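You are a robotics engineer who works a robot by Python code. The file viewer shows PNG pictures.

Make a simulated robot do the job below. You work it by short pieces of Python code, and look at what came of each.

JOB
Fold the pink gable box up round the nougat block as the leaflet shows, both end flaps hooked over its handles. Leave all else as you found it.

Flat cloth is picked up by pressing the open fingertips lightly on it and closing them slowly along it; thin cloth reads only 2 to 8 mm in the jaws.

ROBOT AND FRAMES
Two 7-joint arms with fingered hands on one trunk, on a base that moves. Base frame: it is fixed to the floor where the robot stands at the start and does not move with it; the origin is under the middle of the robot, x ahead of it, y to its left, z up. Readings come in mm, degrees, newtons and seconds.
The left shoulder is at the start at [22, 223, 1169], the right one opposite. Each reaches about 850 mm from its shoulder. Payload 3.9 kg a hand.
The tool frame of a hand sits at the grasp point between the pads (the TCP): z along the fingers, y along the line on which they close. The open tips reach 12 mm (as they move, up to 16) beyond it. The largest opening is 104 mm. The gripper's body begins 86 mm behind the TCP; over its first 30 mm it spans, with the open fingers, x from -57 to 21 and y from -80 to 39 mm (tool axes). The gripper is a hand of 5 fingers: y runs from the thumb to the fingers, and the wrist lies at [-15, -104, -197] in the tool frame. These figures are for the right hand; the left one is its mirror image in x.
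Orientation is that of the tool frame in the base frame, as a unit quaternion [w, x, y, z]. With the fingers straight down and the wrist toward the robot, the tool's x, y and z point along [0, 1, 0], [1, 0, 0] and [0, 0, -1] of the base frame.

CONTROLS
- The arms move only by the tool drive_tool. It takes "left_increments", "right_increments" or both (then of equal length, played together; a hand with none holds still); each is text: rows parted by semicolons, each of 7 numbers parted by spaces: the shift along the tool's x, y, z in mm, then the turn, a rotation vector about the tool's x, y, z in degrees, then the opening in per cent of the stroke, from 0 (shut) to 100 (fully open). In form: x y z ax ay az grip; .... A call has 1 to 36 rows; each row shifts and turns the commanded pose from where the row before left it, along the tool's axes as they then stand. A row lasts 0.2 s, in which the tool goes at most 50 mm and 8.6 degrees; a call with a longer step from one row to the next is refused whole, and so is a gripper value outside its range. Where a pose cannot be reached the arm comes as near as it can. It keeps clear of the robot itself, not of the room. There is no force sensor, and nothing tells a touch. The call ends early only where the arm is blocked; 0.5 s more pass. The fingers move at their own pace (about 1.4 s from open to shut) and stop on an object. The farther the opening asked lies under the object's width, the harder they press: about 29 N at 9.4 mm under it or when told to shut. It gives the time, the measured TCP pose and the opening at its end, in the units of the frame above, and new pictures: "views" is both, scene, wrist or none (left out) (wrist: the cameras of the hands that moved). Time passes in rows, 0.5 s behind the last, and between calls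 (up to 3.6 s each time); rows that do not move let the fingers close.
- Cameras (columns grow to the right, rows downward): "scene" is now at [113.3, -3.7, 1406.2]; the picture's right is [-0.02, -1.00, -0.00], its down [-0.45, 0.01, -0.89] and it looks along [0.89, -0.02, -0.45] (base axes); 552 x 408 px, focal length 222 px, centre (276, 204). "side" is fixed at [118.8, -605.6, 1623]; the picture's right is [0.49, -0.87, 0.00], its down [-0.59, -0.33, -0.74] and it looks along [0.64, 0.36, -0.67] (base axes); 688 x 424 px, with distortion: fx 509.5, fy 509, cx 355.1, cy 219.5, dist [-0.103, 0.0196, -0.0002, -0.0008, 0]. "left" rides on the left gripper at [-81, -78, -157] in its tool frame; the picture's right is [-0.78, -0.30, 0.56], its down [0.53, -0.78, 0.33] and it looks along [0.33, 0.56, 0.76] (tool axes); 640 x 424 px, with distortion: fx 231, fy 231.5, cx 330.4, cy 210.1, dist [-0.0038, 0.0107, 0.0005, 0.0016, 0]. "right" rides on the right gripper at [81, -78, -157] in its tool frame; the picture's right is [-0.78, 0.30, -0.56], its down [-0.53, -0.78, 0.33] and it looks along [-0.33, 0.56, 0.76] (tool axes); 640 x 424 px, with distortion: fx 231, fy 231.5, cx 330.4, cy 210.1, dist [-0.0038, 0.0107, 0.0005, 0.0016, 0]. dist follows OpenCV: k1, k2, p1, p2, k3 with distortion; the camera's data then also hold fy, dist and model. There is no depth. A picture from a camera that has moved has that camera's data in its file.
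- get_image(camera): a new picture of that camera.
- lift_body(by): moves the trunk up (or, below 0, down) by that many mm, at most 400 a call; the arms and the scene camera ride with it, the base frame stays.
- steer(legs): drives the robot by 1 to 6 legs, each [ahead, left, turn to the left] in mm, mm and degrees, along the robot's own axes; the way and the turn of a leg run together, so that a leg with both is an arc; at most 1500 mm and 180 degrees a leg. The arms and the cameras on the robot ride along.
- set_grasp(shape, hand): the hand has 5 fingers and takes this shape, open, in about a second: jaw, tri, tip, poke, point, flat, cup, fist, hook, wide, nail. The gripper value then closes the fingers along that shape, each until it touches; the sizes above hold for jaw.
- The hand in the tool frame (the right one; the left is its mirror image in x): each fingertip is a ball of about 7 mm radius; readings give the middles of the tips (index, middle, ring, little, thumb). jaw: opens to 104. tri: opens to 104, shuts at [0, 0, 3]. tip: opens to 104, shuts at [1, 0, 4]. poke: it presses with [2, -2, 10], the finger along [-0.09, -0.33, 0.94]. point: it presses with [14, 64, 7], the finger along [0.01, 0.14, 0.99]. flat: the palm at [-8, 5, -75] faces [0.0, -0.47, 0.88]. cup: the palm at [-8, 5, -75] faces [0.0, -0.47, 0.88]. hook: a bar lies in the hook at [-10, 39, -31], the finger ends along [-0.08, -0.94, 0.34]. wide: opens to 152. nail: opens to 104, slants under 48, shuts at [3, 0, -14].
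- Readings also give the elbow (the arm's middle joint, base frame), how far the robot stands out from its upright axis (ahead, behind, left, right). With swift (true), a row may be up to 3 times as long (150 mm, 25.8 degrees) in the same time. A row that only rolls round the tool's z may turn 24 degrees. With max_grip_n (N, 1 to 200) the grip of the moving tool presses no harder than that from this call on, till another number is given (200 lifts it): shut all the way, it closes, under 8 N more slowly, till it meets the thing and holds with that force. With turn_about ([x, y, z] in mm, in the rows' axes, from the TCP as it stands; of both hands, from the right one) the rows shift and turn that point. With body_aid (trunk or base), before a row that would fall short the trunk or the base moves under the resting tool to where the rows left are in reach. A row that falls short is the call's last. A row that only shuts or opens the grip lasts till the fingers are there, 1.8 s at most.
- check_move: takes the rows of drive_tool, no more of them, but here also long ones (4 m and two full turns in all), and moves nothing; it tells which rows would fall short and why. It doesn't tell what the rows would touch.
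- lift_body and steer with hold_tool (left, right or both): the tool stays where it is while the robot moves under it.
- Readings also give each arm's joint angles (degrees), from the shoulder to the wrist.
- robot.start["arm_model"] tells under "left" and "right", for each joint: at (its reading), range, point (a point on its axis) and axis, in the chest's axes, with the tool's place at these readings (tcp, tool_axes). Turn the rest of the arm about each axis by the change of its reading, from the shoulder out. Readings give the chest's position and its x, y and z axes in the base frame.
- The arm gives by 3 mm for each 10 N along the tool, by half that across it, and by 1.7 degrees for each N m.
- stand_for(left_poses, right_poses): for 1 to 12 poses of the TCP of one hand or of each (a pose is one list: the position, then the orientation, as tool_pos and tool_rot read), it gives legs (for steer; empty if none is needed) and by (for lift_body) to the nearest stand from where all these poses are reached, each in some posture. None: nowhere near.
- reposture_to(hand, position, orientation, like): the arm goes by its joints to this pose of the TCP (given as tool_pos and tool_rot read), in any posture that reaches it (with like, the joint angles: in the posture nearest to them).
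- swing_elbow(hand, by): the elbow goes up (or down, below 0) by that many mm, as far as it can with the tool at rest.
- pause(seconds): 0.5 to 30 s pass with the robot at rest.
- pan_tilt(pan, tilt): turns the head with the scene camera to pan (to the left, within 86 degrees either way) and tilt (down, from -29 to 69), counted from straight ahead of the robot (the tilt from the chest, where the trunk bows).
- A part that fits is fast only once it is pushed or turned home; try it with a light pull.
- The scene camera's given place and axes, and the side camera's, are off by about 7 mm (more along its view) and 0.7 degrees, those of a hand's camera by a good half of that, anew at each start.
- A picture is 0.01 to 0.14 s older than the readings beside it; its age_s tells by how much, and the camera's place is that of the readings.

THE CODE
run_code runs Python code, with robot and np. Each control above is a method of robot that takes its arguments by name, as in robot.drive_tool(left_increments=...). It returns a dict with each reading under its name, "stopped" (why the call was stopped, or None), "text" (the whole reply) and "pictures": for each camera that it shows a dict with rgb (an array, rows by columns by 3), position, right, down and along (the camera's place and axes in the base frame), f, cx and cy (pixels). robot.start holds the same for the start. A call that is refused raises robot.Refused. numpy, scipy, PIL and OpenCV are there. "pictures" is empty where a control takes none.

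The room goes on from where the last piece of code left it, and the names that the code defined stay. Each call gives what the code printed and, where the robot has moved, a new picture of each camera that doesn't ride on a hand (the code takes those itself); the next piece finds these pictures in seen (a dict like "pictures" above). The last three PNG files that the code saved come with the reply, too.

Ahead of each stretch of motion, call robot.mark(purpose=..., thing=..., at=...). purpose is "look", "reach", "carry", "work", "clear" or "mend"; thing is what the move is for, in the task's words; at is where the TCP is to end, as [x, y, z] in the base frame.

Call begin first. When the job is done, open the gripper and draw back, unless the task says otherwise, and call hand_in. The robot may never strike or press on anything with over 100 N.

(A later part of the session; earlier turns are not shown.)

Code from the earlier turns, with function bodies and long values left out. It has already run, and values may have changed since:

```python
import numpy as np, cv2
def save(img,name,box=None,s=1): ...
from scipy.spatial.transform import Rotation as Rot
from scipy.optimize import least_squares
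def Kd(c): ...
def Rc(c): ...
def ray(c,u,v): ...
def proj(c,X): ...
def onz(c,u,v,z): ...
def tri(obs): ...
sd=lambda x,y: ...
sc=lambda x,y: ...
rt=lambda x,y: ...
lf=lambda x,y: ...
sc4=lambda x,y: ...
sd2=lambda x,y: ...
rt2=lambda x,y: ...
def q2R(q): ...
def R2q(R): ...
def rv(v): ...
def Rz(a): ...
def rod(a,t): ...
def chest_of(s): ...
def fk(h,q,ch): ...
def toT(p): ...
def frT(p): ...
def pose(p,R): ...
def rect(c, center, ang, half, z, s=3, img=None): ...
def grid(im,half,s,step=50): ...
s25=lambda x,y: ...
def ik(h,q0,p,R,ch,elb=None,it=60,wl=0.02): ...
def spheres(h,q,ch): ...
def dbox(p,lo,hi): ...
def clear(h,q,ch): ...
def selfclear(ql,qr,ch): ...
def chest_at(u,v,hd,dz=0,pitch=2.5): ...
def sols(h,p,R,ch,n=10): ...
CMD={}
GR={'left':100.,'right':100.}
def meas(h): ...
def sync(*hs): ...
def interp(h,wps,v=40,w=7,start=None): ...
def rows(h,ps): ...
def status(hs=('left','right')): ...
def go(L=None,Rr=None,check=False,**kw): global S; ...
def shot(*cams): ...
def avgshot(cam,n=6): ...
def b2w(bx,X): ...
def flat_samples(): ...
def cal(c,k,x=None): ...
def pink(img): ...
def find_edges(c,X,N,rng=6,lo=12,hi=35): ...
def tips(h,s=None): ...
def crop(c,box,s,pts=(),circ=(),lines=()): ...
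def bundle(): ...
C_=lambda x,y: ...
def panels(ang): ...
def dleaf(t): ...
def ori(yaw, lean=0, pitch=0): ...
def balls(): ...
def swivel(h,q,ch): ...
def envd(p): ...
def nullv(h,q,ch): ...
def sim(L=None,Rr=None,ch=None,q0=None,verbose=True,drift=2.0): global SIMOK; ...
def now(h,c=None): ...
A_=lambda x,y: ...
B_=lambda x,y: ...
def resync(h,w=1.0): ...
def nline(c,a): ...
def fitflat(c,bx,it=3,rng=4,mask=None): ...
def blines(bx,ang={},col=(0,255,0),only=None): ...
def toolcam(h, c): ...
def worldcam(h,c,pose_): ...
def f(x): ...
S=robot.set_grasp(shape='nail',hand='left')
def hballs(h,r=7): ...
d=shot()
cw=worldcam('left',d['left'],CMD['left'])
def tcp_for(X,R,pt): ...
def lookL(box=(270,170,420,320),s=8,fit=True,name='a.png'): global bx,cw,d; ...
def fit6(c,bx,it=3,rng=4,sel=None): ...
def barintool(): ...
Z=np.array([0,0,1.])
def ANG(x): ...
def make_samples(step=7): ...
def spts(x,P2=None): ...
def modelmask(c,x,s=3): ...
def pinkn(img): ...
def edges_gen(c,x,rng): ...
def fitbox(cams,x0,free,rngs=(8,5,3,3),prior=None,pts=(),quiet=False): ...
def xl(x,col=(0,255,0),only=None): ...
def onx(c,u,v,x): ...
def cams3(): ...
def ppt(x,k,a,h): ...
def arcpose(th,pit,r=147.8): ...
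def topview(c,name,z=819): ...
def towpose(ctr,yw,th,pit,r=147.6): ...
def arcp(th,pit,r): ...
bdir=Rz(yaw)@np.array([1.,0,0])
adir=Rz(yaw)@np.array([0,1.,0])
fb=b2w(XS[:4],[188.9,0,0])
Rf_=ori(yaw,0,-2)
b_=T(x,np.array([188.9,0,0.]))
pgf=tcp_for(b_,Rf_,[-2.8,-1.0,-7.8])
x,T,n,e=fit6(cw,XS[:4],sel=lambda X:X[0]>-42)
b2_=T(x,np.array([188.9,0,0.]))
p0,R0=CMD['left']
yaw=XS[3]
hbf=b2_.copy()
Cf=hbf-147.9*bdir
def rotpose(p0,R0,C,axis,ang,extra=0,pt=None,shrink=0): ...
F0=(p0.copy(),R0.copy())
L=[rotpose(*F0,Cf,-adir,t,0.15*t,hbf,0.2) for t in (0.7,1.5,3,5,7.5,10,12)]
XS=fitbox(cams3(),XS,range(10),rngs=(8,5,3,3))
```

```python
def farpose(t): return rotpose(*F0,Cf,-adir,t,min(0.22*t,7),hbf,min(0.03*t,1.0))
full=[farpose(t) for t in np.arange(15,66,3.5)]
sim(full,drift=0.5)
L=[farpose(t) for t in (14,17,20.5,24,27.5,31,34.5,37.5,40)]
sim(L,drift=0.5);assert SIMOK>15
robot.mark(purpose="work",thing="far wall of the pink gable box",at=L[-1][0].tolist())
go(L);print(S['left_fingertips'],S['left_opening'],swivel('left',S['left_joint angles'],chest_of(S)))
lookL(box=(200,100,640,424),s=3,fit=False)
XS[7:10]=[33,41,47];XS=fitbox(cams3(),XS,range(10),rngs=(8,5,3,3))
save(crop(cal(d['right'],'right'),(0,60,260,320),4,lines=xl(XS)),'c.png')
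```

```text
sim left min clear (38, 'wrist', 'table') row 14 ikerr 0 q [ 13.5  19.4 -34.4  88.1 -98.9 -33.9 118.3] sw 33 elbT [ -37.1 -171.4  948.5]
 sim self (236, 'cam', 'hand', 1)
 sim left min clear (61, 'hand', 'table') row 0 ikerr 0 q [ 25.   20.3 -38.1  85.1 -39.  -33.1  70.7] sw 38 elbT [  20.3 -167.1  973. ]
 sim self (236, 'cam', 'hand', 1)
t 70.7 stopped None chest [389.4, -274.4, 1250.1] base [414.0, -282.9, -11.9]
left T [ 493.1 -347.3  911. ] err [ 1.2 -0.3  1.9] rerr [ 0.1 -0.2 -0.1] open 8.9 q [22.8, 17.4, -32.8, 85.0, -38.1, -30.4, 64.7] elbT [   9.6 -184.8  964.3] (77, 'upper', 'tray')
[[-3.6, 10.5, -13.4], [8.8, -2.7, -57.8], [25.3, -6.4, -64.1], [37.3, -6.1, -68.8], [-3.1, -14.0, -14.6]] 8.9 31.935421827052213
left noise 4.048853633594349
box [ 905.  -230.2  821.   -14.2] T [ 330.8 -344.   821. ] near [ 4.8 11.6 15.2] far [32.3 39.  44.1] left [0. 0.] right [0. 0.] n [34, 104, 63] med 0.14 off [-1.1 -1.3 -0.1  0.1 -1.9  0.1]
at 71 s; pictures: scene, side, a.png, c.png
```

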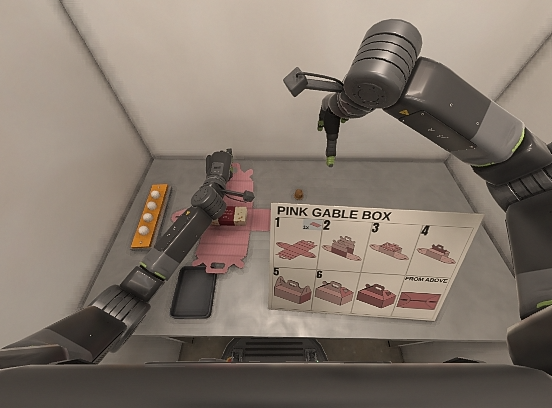

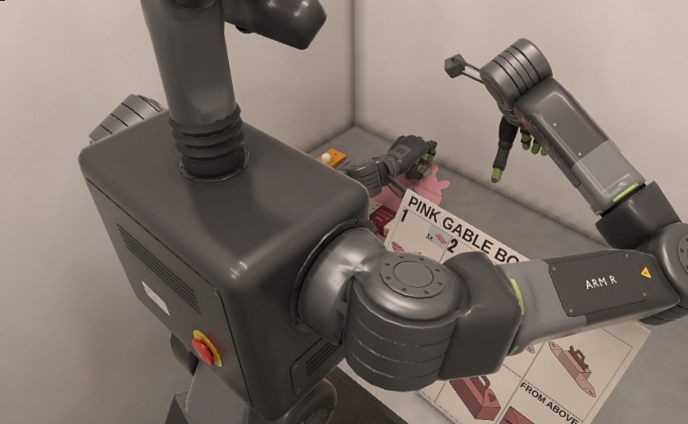

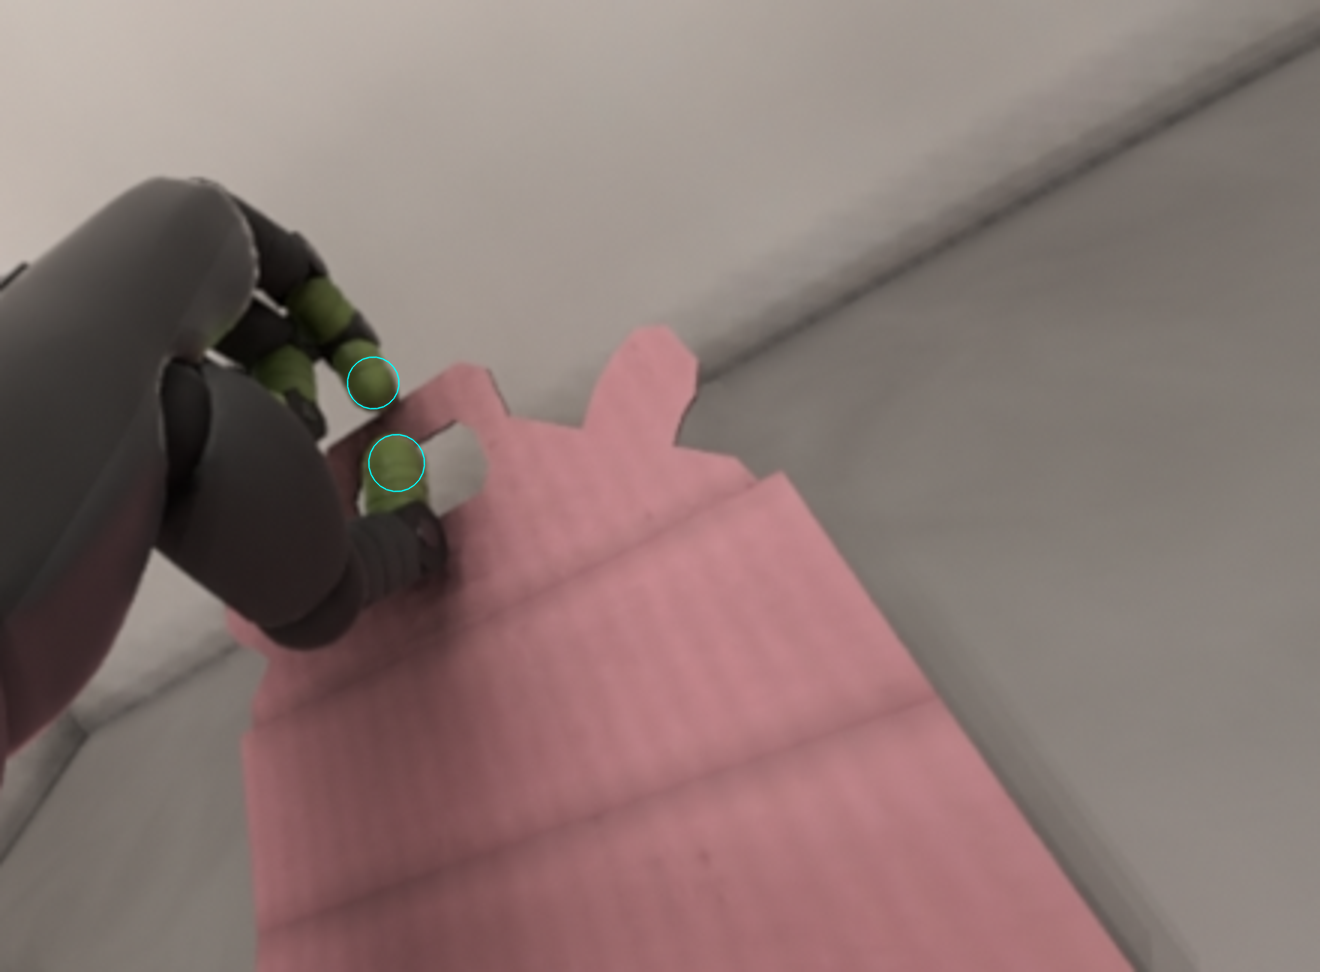

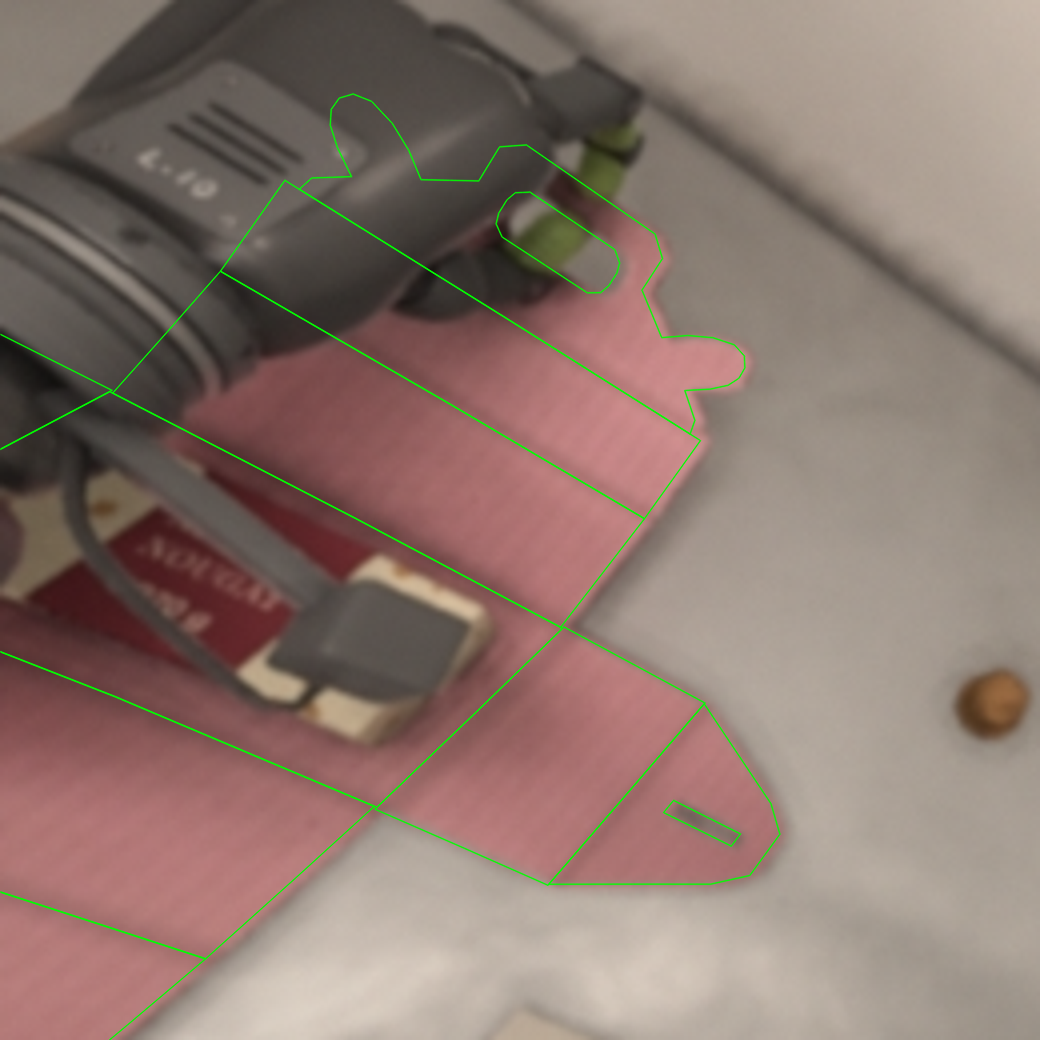

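```python
L=[farpose(t) for t in (42.5,46,49.5,53,56.5,59.5,62)]
sim(L,drift=0.5);assert SIMOK>15
robot.mark(purpose="work",thing="far wall of the pink gable box",at=L[-1][0].tolist())
go(L);print(S['left_fingertips'],S['left_opening'])
lookL(box=(200,100,640,424),s=3,fit=False)
XS[7:10]=[54,61,66];XS=fitbox(cams3(),XS,range(10),rngs=(8,5,3,3))
p0,R0=CMD['left'];GR['left']=30
L=interp('left',[(p0,R0,30,1),(p0-12*R0[:,2],R0,30,1),(p0-25*R0[:,2]+12*Z,ori(yaw,0,60),30,1)])
sim(L,drift=0.5);assert SIMOK>15
robot.mark(purpose="clear",thing="far wall of the pink gable box",at=L[-1][0].tolist())
go(L)
lookL(box=(200,100,640,424),s=3,fit=False,name='b.png')
XS[7:10]=[40,42,44];XS=fitbox(cams3(),XS,range(10),rngs=(14,10,8,5,3,3))
save(crop(cal(d['right'],'right'),(0,60,260,320),4,lines=xl(XS)),'c.png')
```

```text
sim left min clear (40, 'fore', 'tray') row 6 ikerr 0 q [  10.9   14.1  -26.6   88.  -102.7  -26.   116.8] sw 24 elbT [ -48.4 -199.   939.1]
 sim self (249, 'cam', 'hand', 0)
t 72.6 stopped None chest [389.1, -274.3, 1249.6] base [414.0, -282.9, -11.9]
left T [ 452.1 -344.3  947.8] err [2.5 0.8 0.9] rerr [0.1 0.1 0.2] open 8.9 q [11.1, 14.1, -26.4, 88.3, -101.6, -25.9, 115.6] elbT [ -45.6 -202.2  937.7] (42, 'fore', 'tray')
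[[-3.6, 10.5, -13.4], [8.8, -2.7, -57.8], [25.3, -6.4, -64.1], [37.3, -6.1, -68.8], [-3.1, -14.0, -14.6]] 8.9
left noise 4.5883508132768105
box [ 902.3 -229.8  822.2  -13.9] T [ 328.  -344.1  822.2] near [ 3.6 14.4 15.1] far [51.3 60.  66. ] left [0. 0.] right [0. 0.] n [34, 109, 63] med 0.14 off [-0.7 -1.  -0.2  0.6 -1.7 -0.3]
 sim left min clear (40, 'fore', 'tray') row 0 ikerr 0 q [  6.   11.4 -20.1 101.2 -63.6 -20.5  73. ] sw 16 elbT [ -74.5 -212.5  930.7]
 sim self (253, 'cam', 'hand', 2)
t 74.9 stopped None chest [388.9, -274.3, 1250.1] base [414.0, -282.9, -11.9]
left T [ 428.4 -345.2  969.7] err [ 1.6 -0.7  1.1] rerr [ 0.2 -0.1  0.1] open 31.0 q [6.3, 11.6, -20.2, 101.4, -62.4, -20.8, 71.9] elbT [ -73.6 -211.5  936.4] (56, 'fore', 'tray')
left noise 1.9305672034753751
box [ 901.5 -229.6  818.8  -14. ] T [ 327.2 -344.1  818.8] near [ 9.2 10.5 15.4] far [17.5 17.4 16.8] left [0. 0.] right [0. 0.] n [53, 109, 93] med 0.14 off [-0.3 -1.2 -0.2  0.9 -1.8 -0.6]
at 75 s; pictures: scene, side, a.png, b.png, c.png
```

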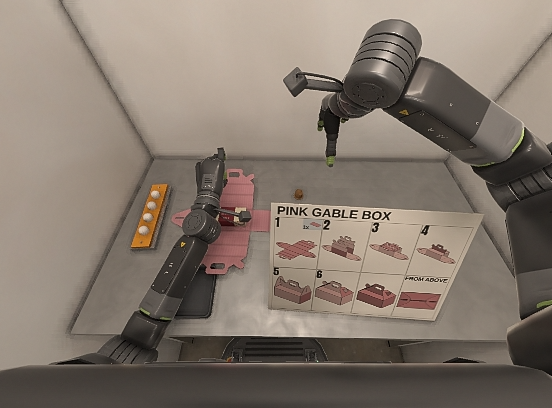

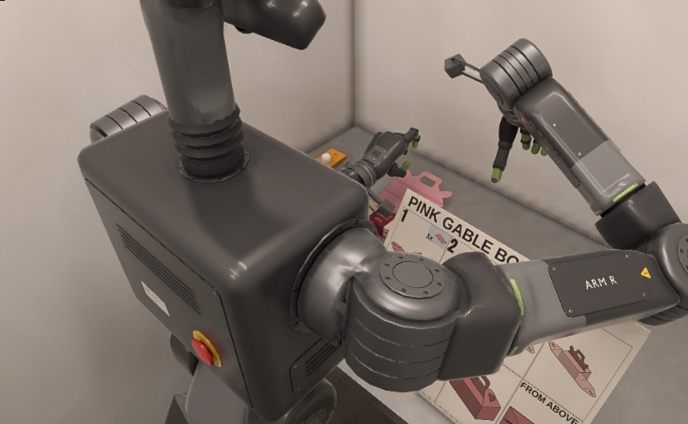

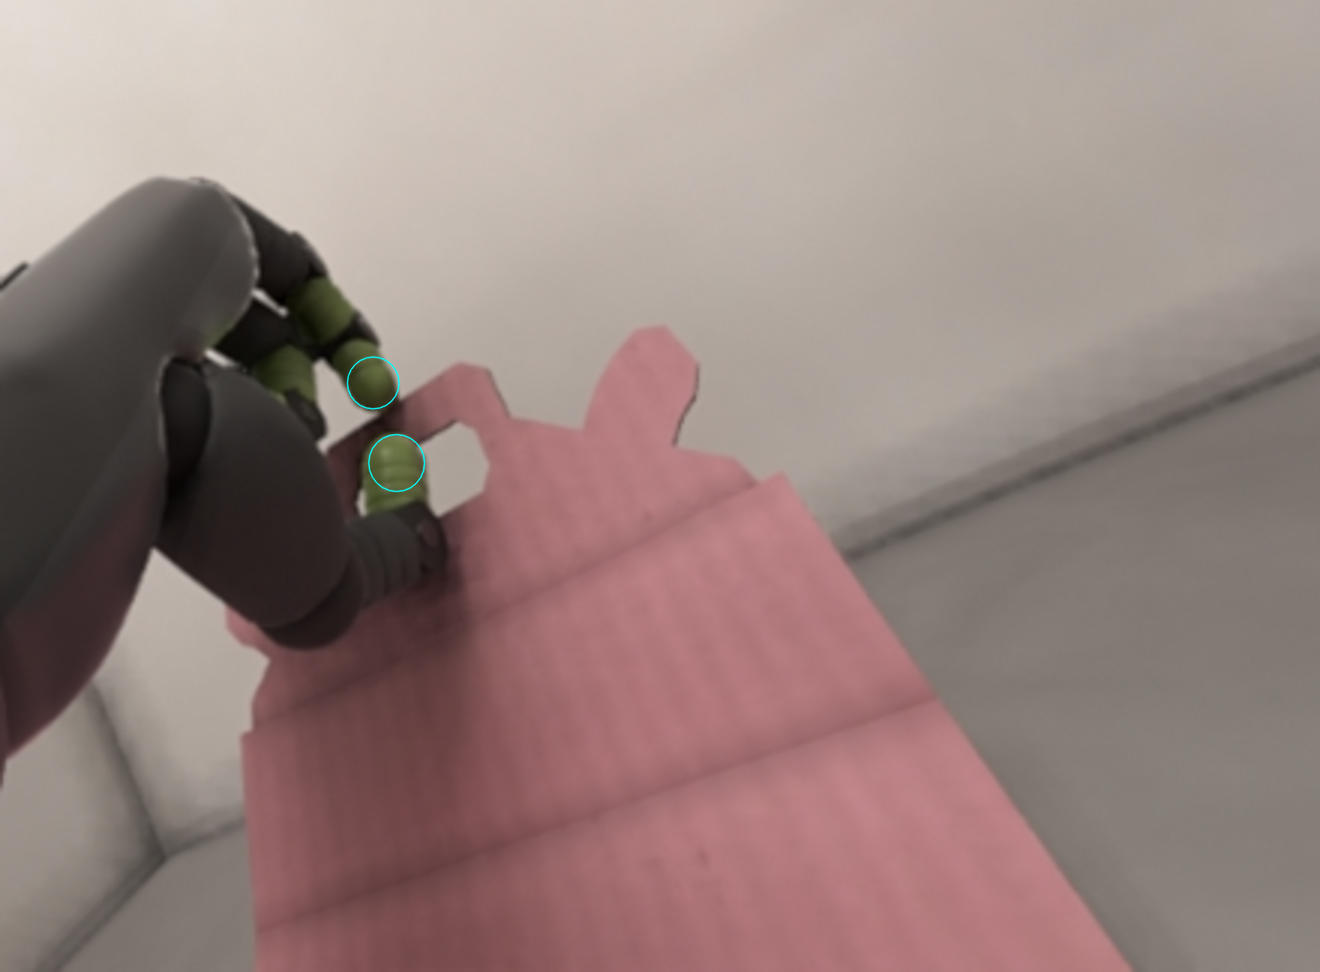

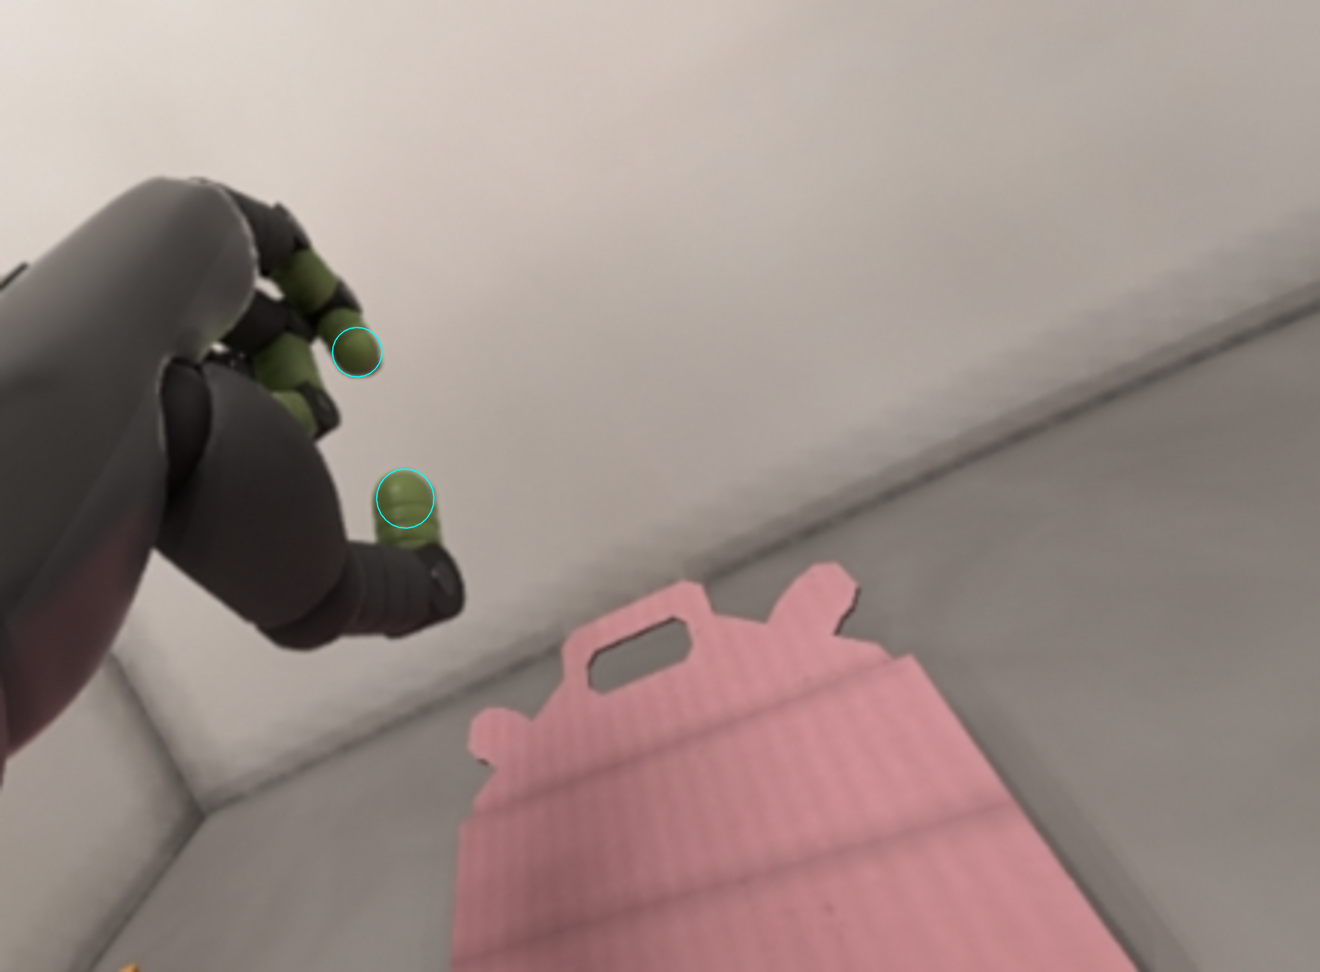

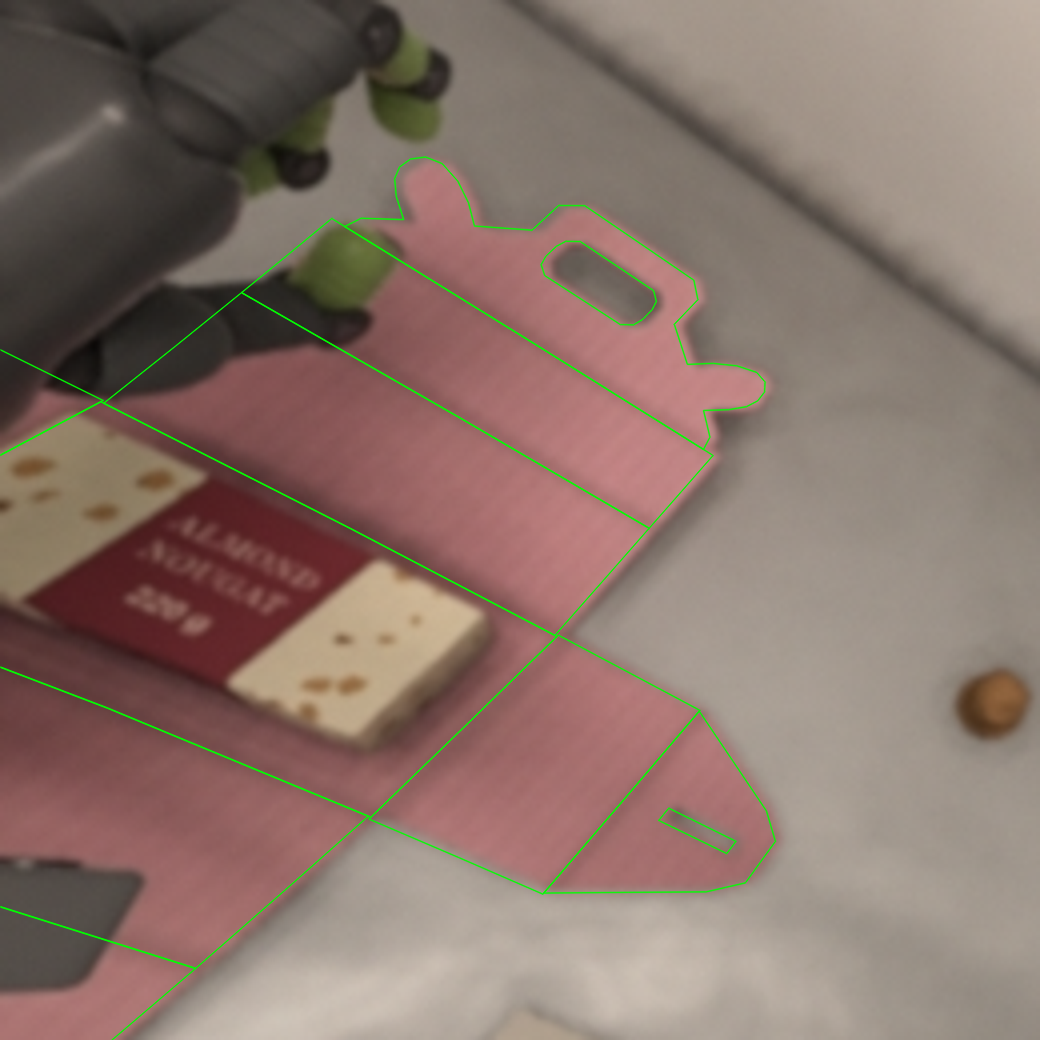

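```python
robot.mark(purpose="reach",thing="far wall of the pink gable box",at=ppt(XS,'farhandle',0,60).tolist())
S=robot.set_grasp(shape='hook',hand='left');GR['left']=100
print(S['left_fingertips'],S['left_opening'])
lookL(box=(160,100,480,424),s=3.5,fit=False)
save(crop(cal(d['right'],'right'),(0,0,260,260),4,circ=balls()),'c.png')
```

```text
[[-7.6, 33.9, -15.5], [9.6, 38.8, -7.5], [28.2, 33.0, -15.1], [47.4, 22.5, -29.4], [-48.9, 48.5, -42.2]] 39.9
left noise 2.300948449596389
at 76 s; pictures: scene, side, a.png, c.png
```

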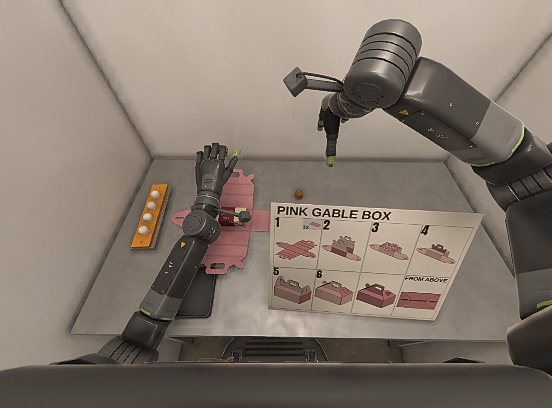

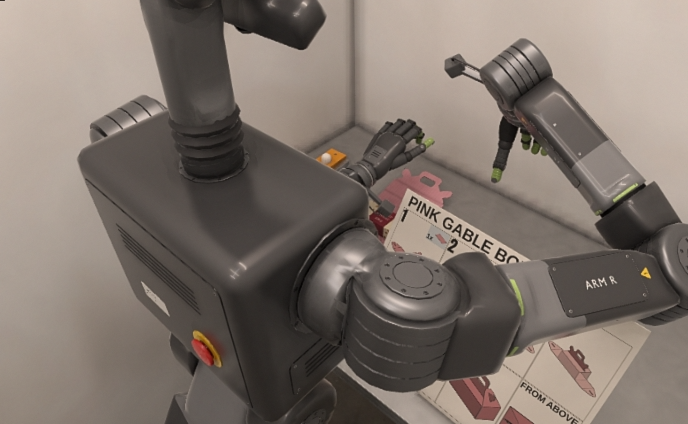

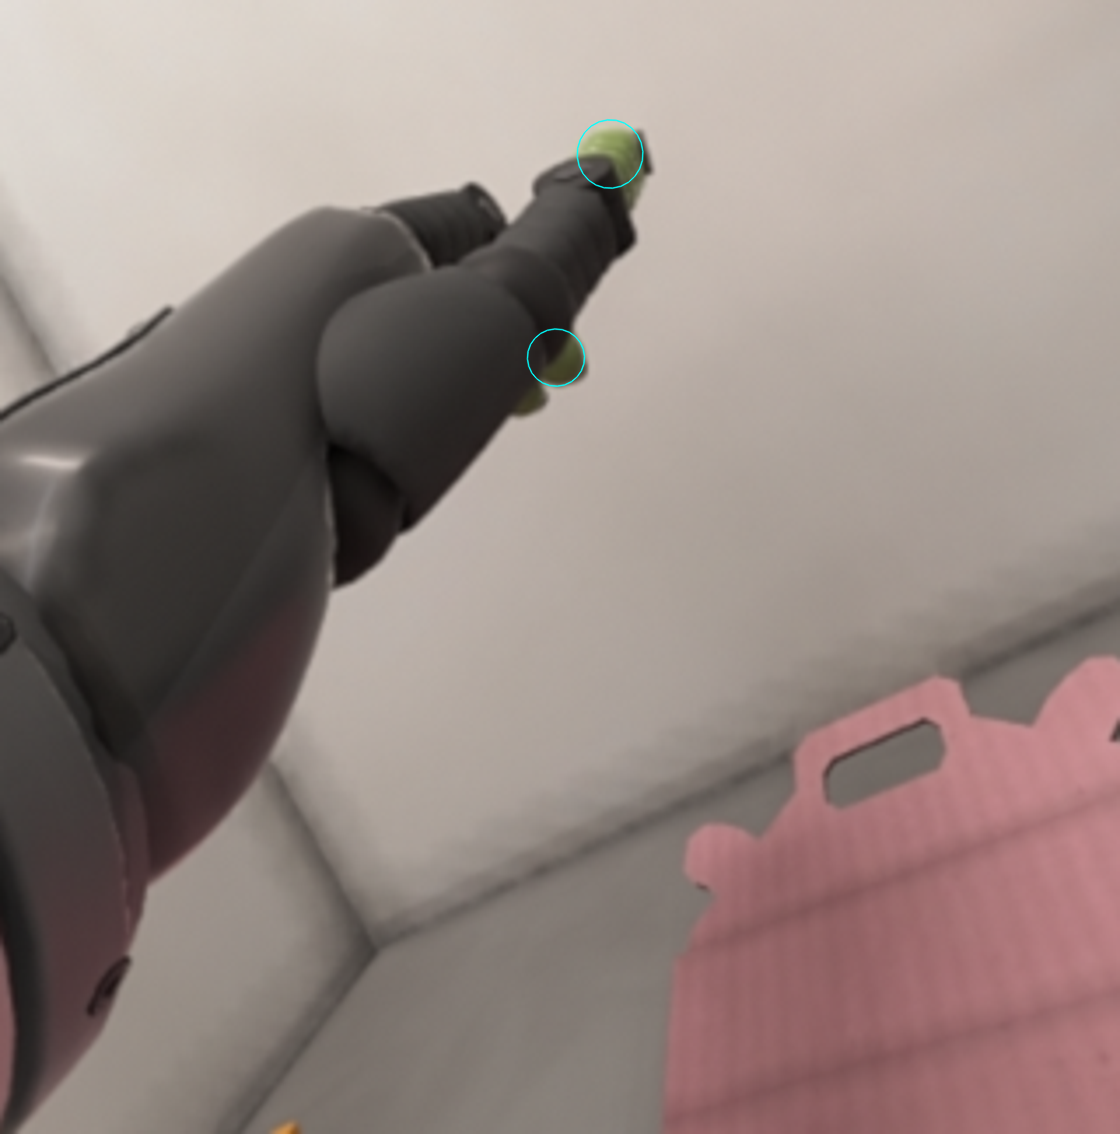

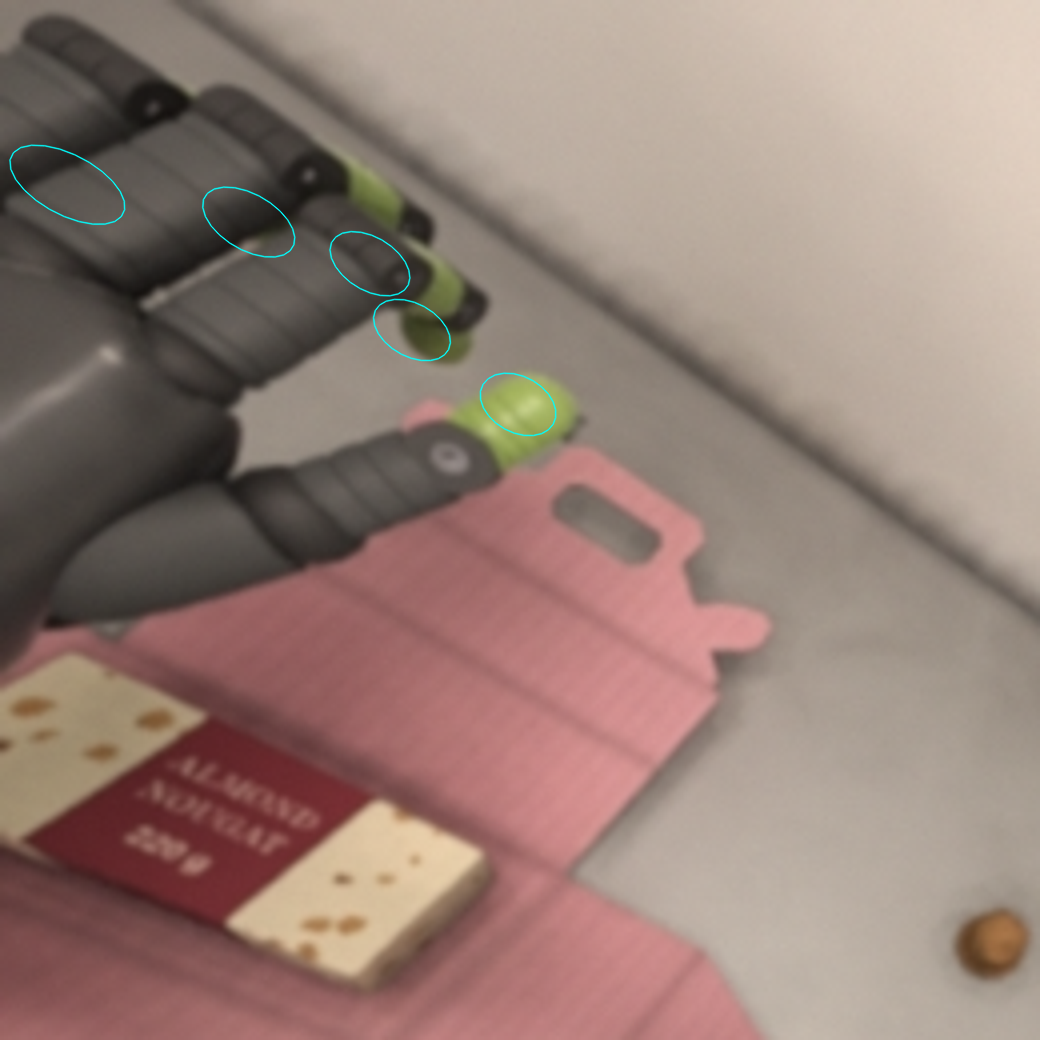

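```python
yaw=XS[3];bdir=Rz(yaw)@np.array([1.,0,0]);adir=Rz(yaw)@np.array([0,1.,0])
HK=np.array(S['left_fingertips']);dv=HK[3]-HK[0];dv/=np.linalg.norm(dv)
def align(u,v):
    c=np.cross(u,v);return Rot.from_rotvec(c/np.linalg.norm(c)*np.arcsin(np.linalg.norm(c))).as_matrix()
Rb=ori(yaw);Rhk=align(Rb@dv,adir)@Rb;hm=(HK[0]+HK[3])/2
print([(Rz(-yaw)@Rhk@(x-hm)) for x in HK])
def hookpose(x,ang,h,gap=0,pit=0,side='far'):
    xx=np.array(x);xx[7:10]=ang
    o,e,dd,_,_=panels(ANG(xx))['farhandle'];X=b2w(xx[:4],o+h*dd);dw=Rz(xx[3])@dd;n=np.cross(adir,dw)   # outer normal
    R=rv(-adir*pit)@Rhk
    off=min((R@(t-hm))@n for t in HK[:4])
    return X+n*(8.3+gap-off)-R@hm,R,100
print(np.cross(adir,bdir))
a0=XS[7:10].copy()
pA=hookpose(XS,a0,76,3);pB=hookpose(XS,a0,39,2)
p0,R0=CMD['left']
L=interp('left',[(pA[0]+[0,0,60]-10*bdir,Rhk,100,9),(pA[0],Rhk,100,3),(pB[0],Rhk,100,3)])
sim(L,drift=0.5);go(L,check=True)
for p,R,g in L: 
    print(toT(p), 'low',round(min((p+R@t)[2] for t in HK)-7-817),'maxu',round(toT(p+R@np.array([10,74,-30]))[0]),end=' | ')
```

```text
[array([ -0. , -28.9,   0. ]), array([  8. , -15.5, -11.8]), array([ 6.2,  5.2, -9. ]), array([ 0. , 28.9, -0. ]), array([  6.8, -64.7,  36.2])]
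[ 0.  0. -1.]
 sim left min clear (38, 'hand', 'table') row 14 ikerr 0 q [ 50.2  26.5 -60.2  65.5  53.3 -42.7  23.3] sw 63 elbT [ 111.2 -139.2 1063.5]
 sim self (206, 'cam', 'hand', 6)
every row is in reach
left fingertips at the last pose, as now bent (base frame): [[1062.0, -300.0, 850.0], [1074.0, -288.0, 838.0], [1077.0, -268.0, 841.0], [1077.0, -244.0, 849.0], [1061.0, -336.0, 886.0]]
[ 434.  -347.5  961.1] low 172 maxu 455 | [ 441.2 -350.1  953.5] low 163 maxu 471 | [ 448.3 -352.8  946. ] low 152 maxu 487 | [ 455.5 -355.4  938.4] low 141 maxu 502 | [ 462.7 -358.   930.9] low 130 maxu 517 | [ 469.9 -360.7  923.3] low 119 maxu 531 | [ 477.1 -363.3  915.8] low 107 maxu 544 | [ 484.3 -366.   908.2] low 95 maxu 556 | [ 491.5 -368.6  900.6] low 83 maxu 567 | [ 494.9 -368.7  880.6] low 63 maxu 570 | [ 498.2 -368.8  860.6] low 43 maxu 573 | [ 501.5 -369.   840.6] low 23 maxu 577 | [ 489.6 -368.5  837.4] low 19 maxu 565 | [ 477.7 -368.1  834.2] low 16 maxu 553 | [ 465.8 -367.7  830.9] low 13 maxu 541 |
at 76 s; pictures: scene, side
```

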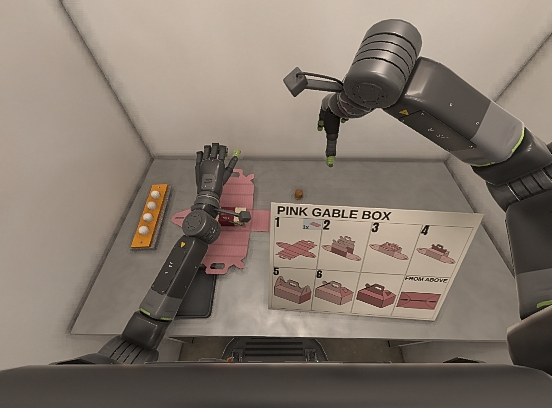

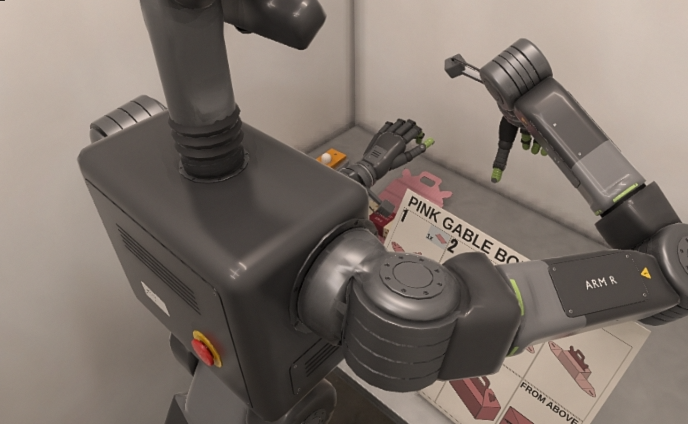

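```python
robot.mark(purpose="reach",thing="far wall of the pink gable box",at=L[-1][0].tolist())
go(L);print(S['left_fingertips'],swivel('left',S['left_joint angles'],chest_of(S)))
lookL(box=(160,100,560,424),s=3,fit=False)
XS=fitbox(cams3(),XS,range(10),rngs=(8,5,3,3))
def rcam(): return cal(d['right'],'right')
save(crop(rcam(),(0,40,260,300),4,lines=xl(XS)),'c.png')
```

```text
t 80.5 stopped None chest [390.0, -273.7, 1247.2] base [414.0, -282.9, -11.9]
left T [ 467.9 -369.   831.8] err [ 1.8 -1.7  0.9] rerr [ 0.1 -0.2  0.1] open 40.0 q [47.6, 25.0, -54.1, 65.8, 50.4, -45.4, 20.8] elbT [ 104.7 -148.7 1051.6] (38, 'hand', 'table')
[[-7.2, 33.0, -16.7], [9.7, 37.3, -11.3], [27.7, 30.5, -16.6], [47.0, 22.1, -29.3], [-48.8, 47.4, -42.5]] 57.20779376229056
left noise 3.2490584134164044
box [ 898.  -228.3  819.6  -14.1] T [ 323.5 -343.6  819.6] near [ 7.5 12.7 16. ] far [16.  17.5 18.3] left [0. 0.] right [0. 0.] n [45, 140, 40] med 0.12 off [ 2.2 -2.3  0.2 -0.3 -0.2  0.4]
at 81 s; pictures: scene, side, a.png, c.png
```

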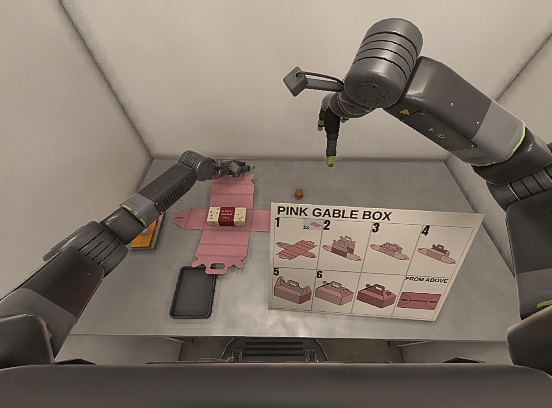

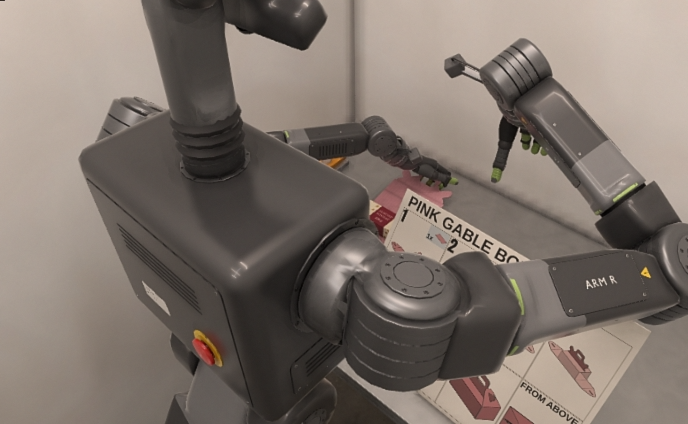

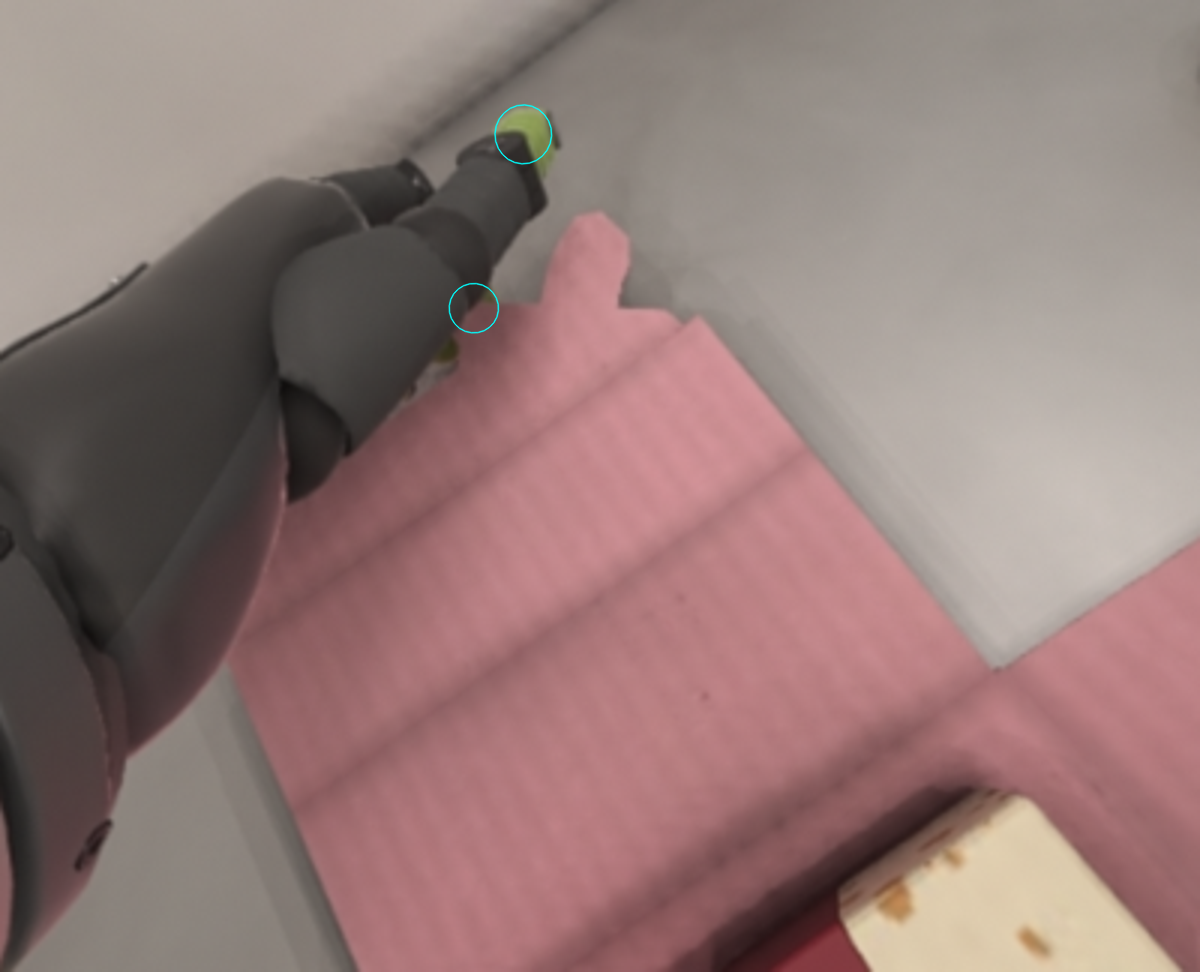

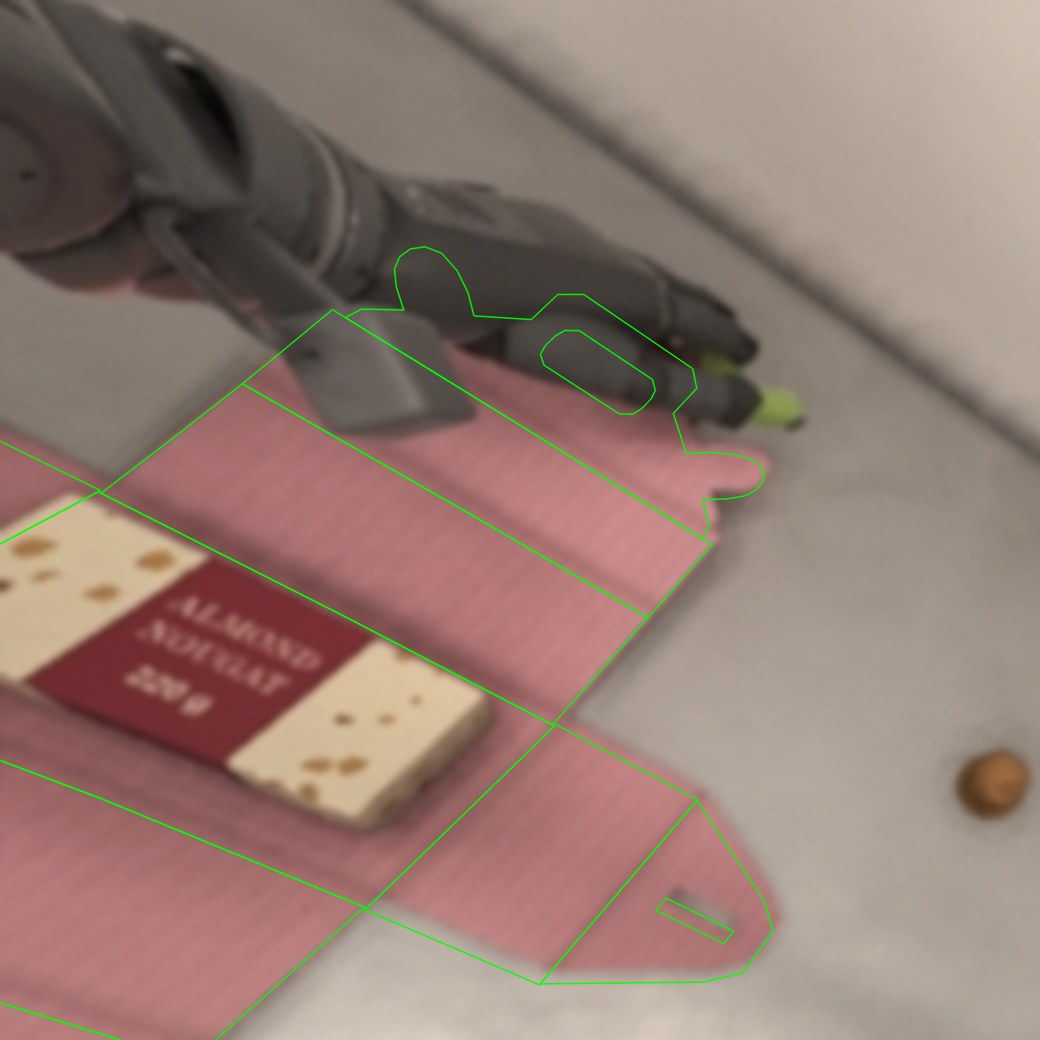

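```python
import inspect
resync('left',0.8)
src_off=2.0
def fitbox(cams,x0,free,rngs=(8,5,3,3),prior=None,pts=(),quiet=False):
    x=np.array(x0,float);free=list(free);sg=np.r_[10,10,1.,5,[30]*10] if prior is None else np.array(prior);off=np.zeros((len(cams),3))
    xr=np.array(x0,float);xr[2]=819
    for rng in rngs:
        cs_=[dict(c,position=c['position']-off[j]) for j,c in enumerate(cams)]
        Es=[edges_gen(c,x,rng if c['rgb'].shape[1]==640 else min(rng,3.5)) for c in cs_]
        Es=[([e[0] for e in E],np.array([e[1] for e in E]).reshape(-1,2),np.array([e[2] for e in E]).reshape(-1,2)) for E in Es]
        def f(y):
            xx=x.copy();xx[free]=y[:len(free)];X=spts(xx);r_=[];of=np.r_[np.zeros(3),y[len(free):]].reshape(-1,3)
            for j,(c,(idx,U,M)) in enumerate(zip(cams,Es)):
                if len(idx): r_.append(((proj(c,X[idx]+of[j])-U)*M).sum(1)/.6)
            for j,k,ah,u in pts:
                o,e,dd,_,_=panels(ANG(xx))[k];r_.append((proj(cams[j],b2w(xx[:4],o+ah[0]*e+ah[1]*dd)+of[j])[0]-u)/.5)
            r_.append((y[:len(free)]-xr[free])/sg[free]);r_.append(of[1:].ravel()/src_off)
            return np.concatenate(r_)
        r_=least_squares(f,np.r_[x[free],off[1:].ravel()],loss='soft_l1',f_scale=1.0);x[free]=r_.x[:len(free)];off[1:]=r_.x[len(free):].reshape(-1,3)
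    global OFF;OFF=off
    if not quiet: print('box',np.round(x[:4],1),'T',toT(x[:3]),'near',x[4:7],'far',x[7:10],'left',x[10:12],'right',x[12:14],'n',[len(E[0]) for E in Es],'med',round(np.median(abs(r_.fun))*.6,2),'off',off[1:].ravel())
    return x
cw=worldcam('left',d['left'],CMD['left'])
XS=fitbox(cams3(),XS,range(10),rngs=(8,5,3,3));HK=np.array(S['left_fingertips'])
PA=[((19,22,24),39),((24,29,32),38),((31,37,41),37),((38,45,49),36),((45,53,58),35),((53,61,66),34),((61,69,74),33),((69,77,82),31),((77,85,90),28)]
PB=[((85,93,97),24),((92,101,105),19),((99,109,113),13),((105,117,120),8),((108,126,128),5),((108,138,140),4),((107,150,152),3),((106,163,164),3),((105,176,177),3)]
LA=[hookpose(XS,a,h) for a,h in PA];LB=[hookpose(XS,a,h) for a,h in PB]
sim(LA,drift=0);sim(LA+LB,drift=0)
```

```text
box [ 899.1 -229.8  819.5  -14. ] T [ 324.8 -344.8  819.5] near [ 6.8 13.3 15.6] far [16.8 16.9 19.8] left [0. 0.] right [0. 0.] n [45, 144, 80] med 0.13 off [ 1.5 -0.9  0.2  3.4  0.1  0.5]
 sim left min clear (14, 'upper', 'lwall') row 8 ikerr 0 q [ 41.9  41.  -50.9 105.1  43.9 -62.2  41.7] sw 61 elbT [  55.5  -66.1 1062.9]
 sim self (190, 'cam', 'cam', 8)
 sim left min clear (-12, 'upper', 'lwall') row 17 ikerr 0 q [ 28.7  47.3 -52.1 117.2  32.7 -57.9  50.2] sw 65 elbT [  -3.   -39.1 1047.3]
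 sim self (190, 'cam', 'cam', 8)
at 81 s; pictures: none, as the robot has not moved
```

```python
robot.mark(purpose="work",thing="far wall of the pink gable box",at=LA[-1][0].tolist())
S=robot.swing_elbow(hand='left',by=-62);status(['left']);print(swivel('left',S['left_joint angles'],chest_of(S)))
sim(LA+LB,drift=0.5);assert SIMOK>20
go(LA);print(S['left_fingertips'],swivel('left',S['left_joint angles'],chest_of(S)))
lookL(box=(160,40,620,424),s=2.6,fit=False)
XS[7:10]=PA[-1][0];XS=fitbox(cams3(),XS,range(10),rngs=(12,8,5,3,3))
save(crop(cw,(160,40,620,424),2.6,lines=xl(XS)),'a.png')
save(crop(rcam(),(0,40,260,330),4,lines=xl(XS)),'c.png')
```

```text
t 81.9 stopped None chest [389.0, -274.5, 1248.8] base [414.0, -282.9, -11.9]
left T [ 467.4 -368.2  831.5] err [0.2 0.6 0.1] rerr [-0.1 -0.1  0. ] open 40.0 q [35.2, 7.7, -15.2, 65.6, 29.8, -60.1, -1.2] elbT [  75.3 -234.1  991.3] (39, 'hand', 'table')
16.37786795183518
 sim left min clear (49, 'hand', 'table') row 0 ikerr 0 q [  8.1  23.6 -19.2 116.9  28.1 -73.6  20.7] sw 29 elbT [ -65.9 -145.   951.6]
 sim self (192, 'cam', 'cam', 8)
t 84.2 stopped None chest [389.3, -274.3, 1248.3] base [414.0, -282.9, -11.9]
left T [ 357.3 -362.2  924. ] err [-0.   2.5  1.1] rerr [ 0.  -0.2  0.1] open 39.6 q [23.6, 18.1, -17.3, 105.2, 30.8, -80.4, 16.3] elbT [  19.7 -172.5  968.1] (84, 'upper', 'tray')
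[[-8.4, 32.8, -17.5], [9.7, 37.3, -11.3], [27.7, 30.5, -16.6], [47.0, 22.1, -29.3], [-48.8, 47.4, -42.5]] 24.442844621180765
left noise 5.077178531895929
box [ 898.8 -231.   817.6  -13.8] T [ 324.8 -346.   817.6] near [ 9.3 10.1 15.9] far [77.4 84.3 88.9] left [0. 0.] right [0. 0.] n [113, 144, 71] med 0.14 off [1.7 0.7 0.7 3.5 1.9 0.1]
at 84 s; pictures: scene, side, a.png, c.png
```

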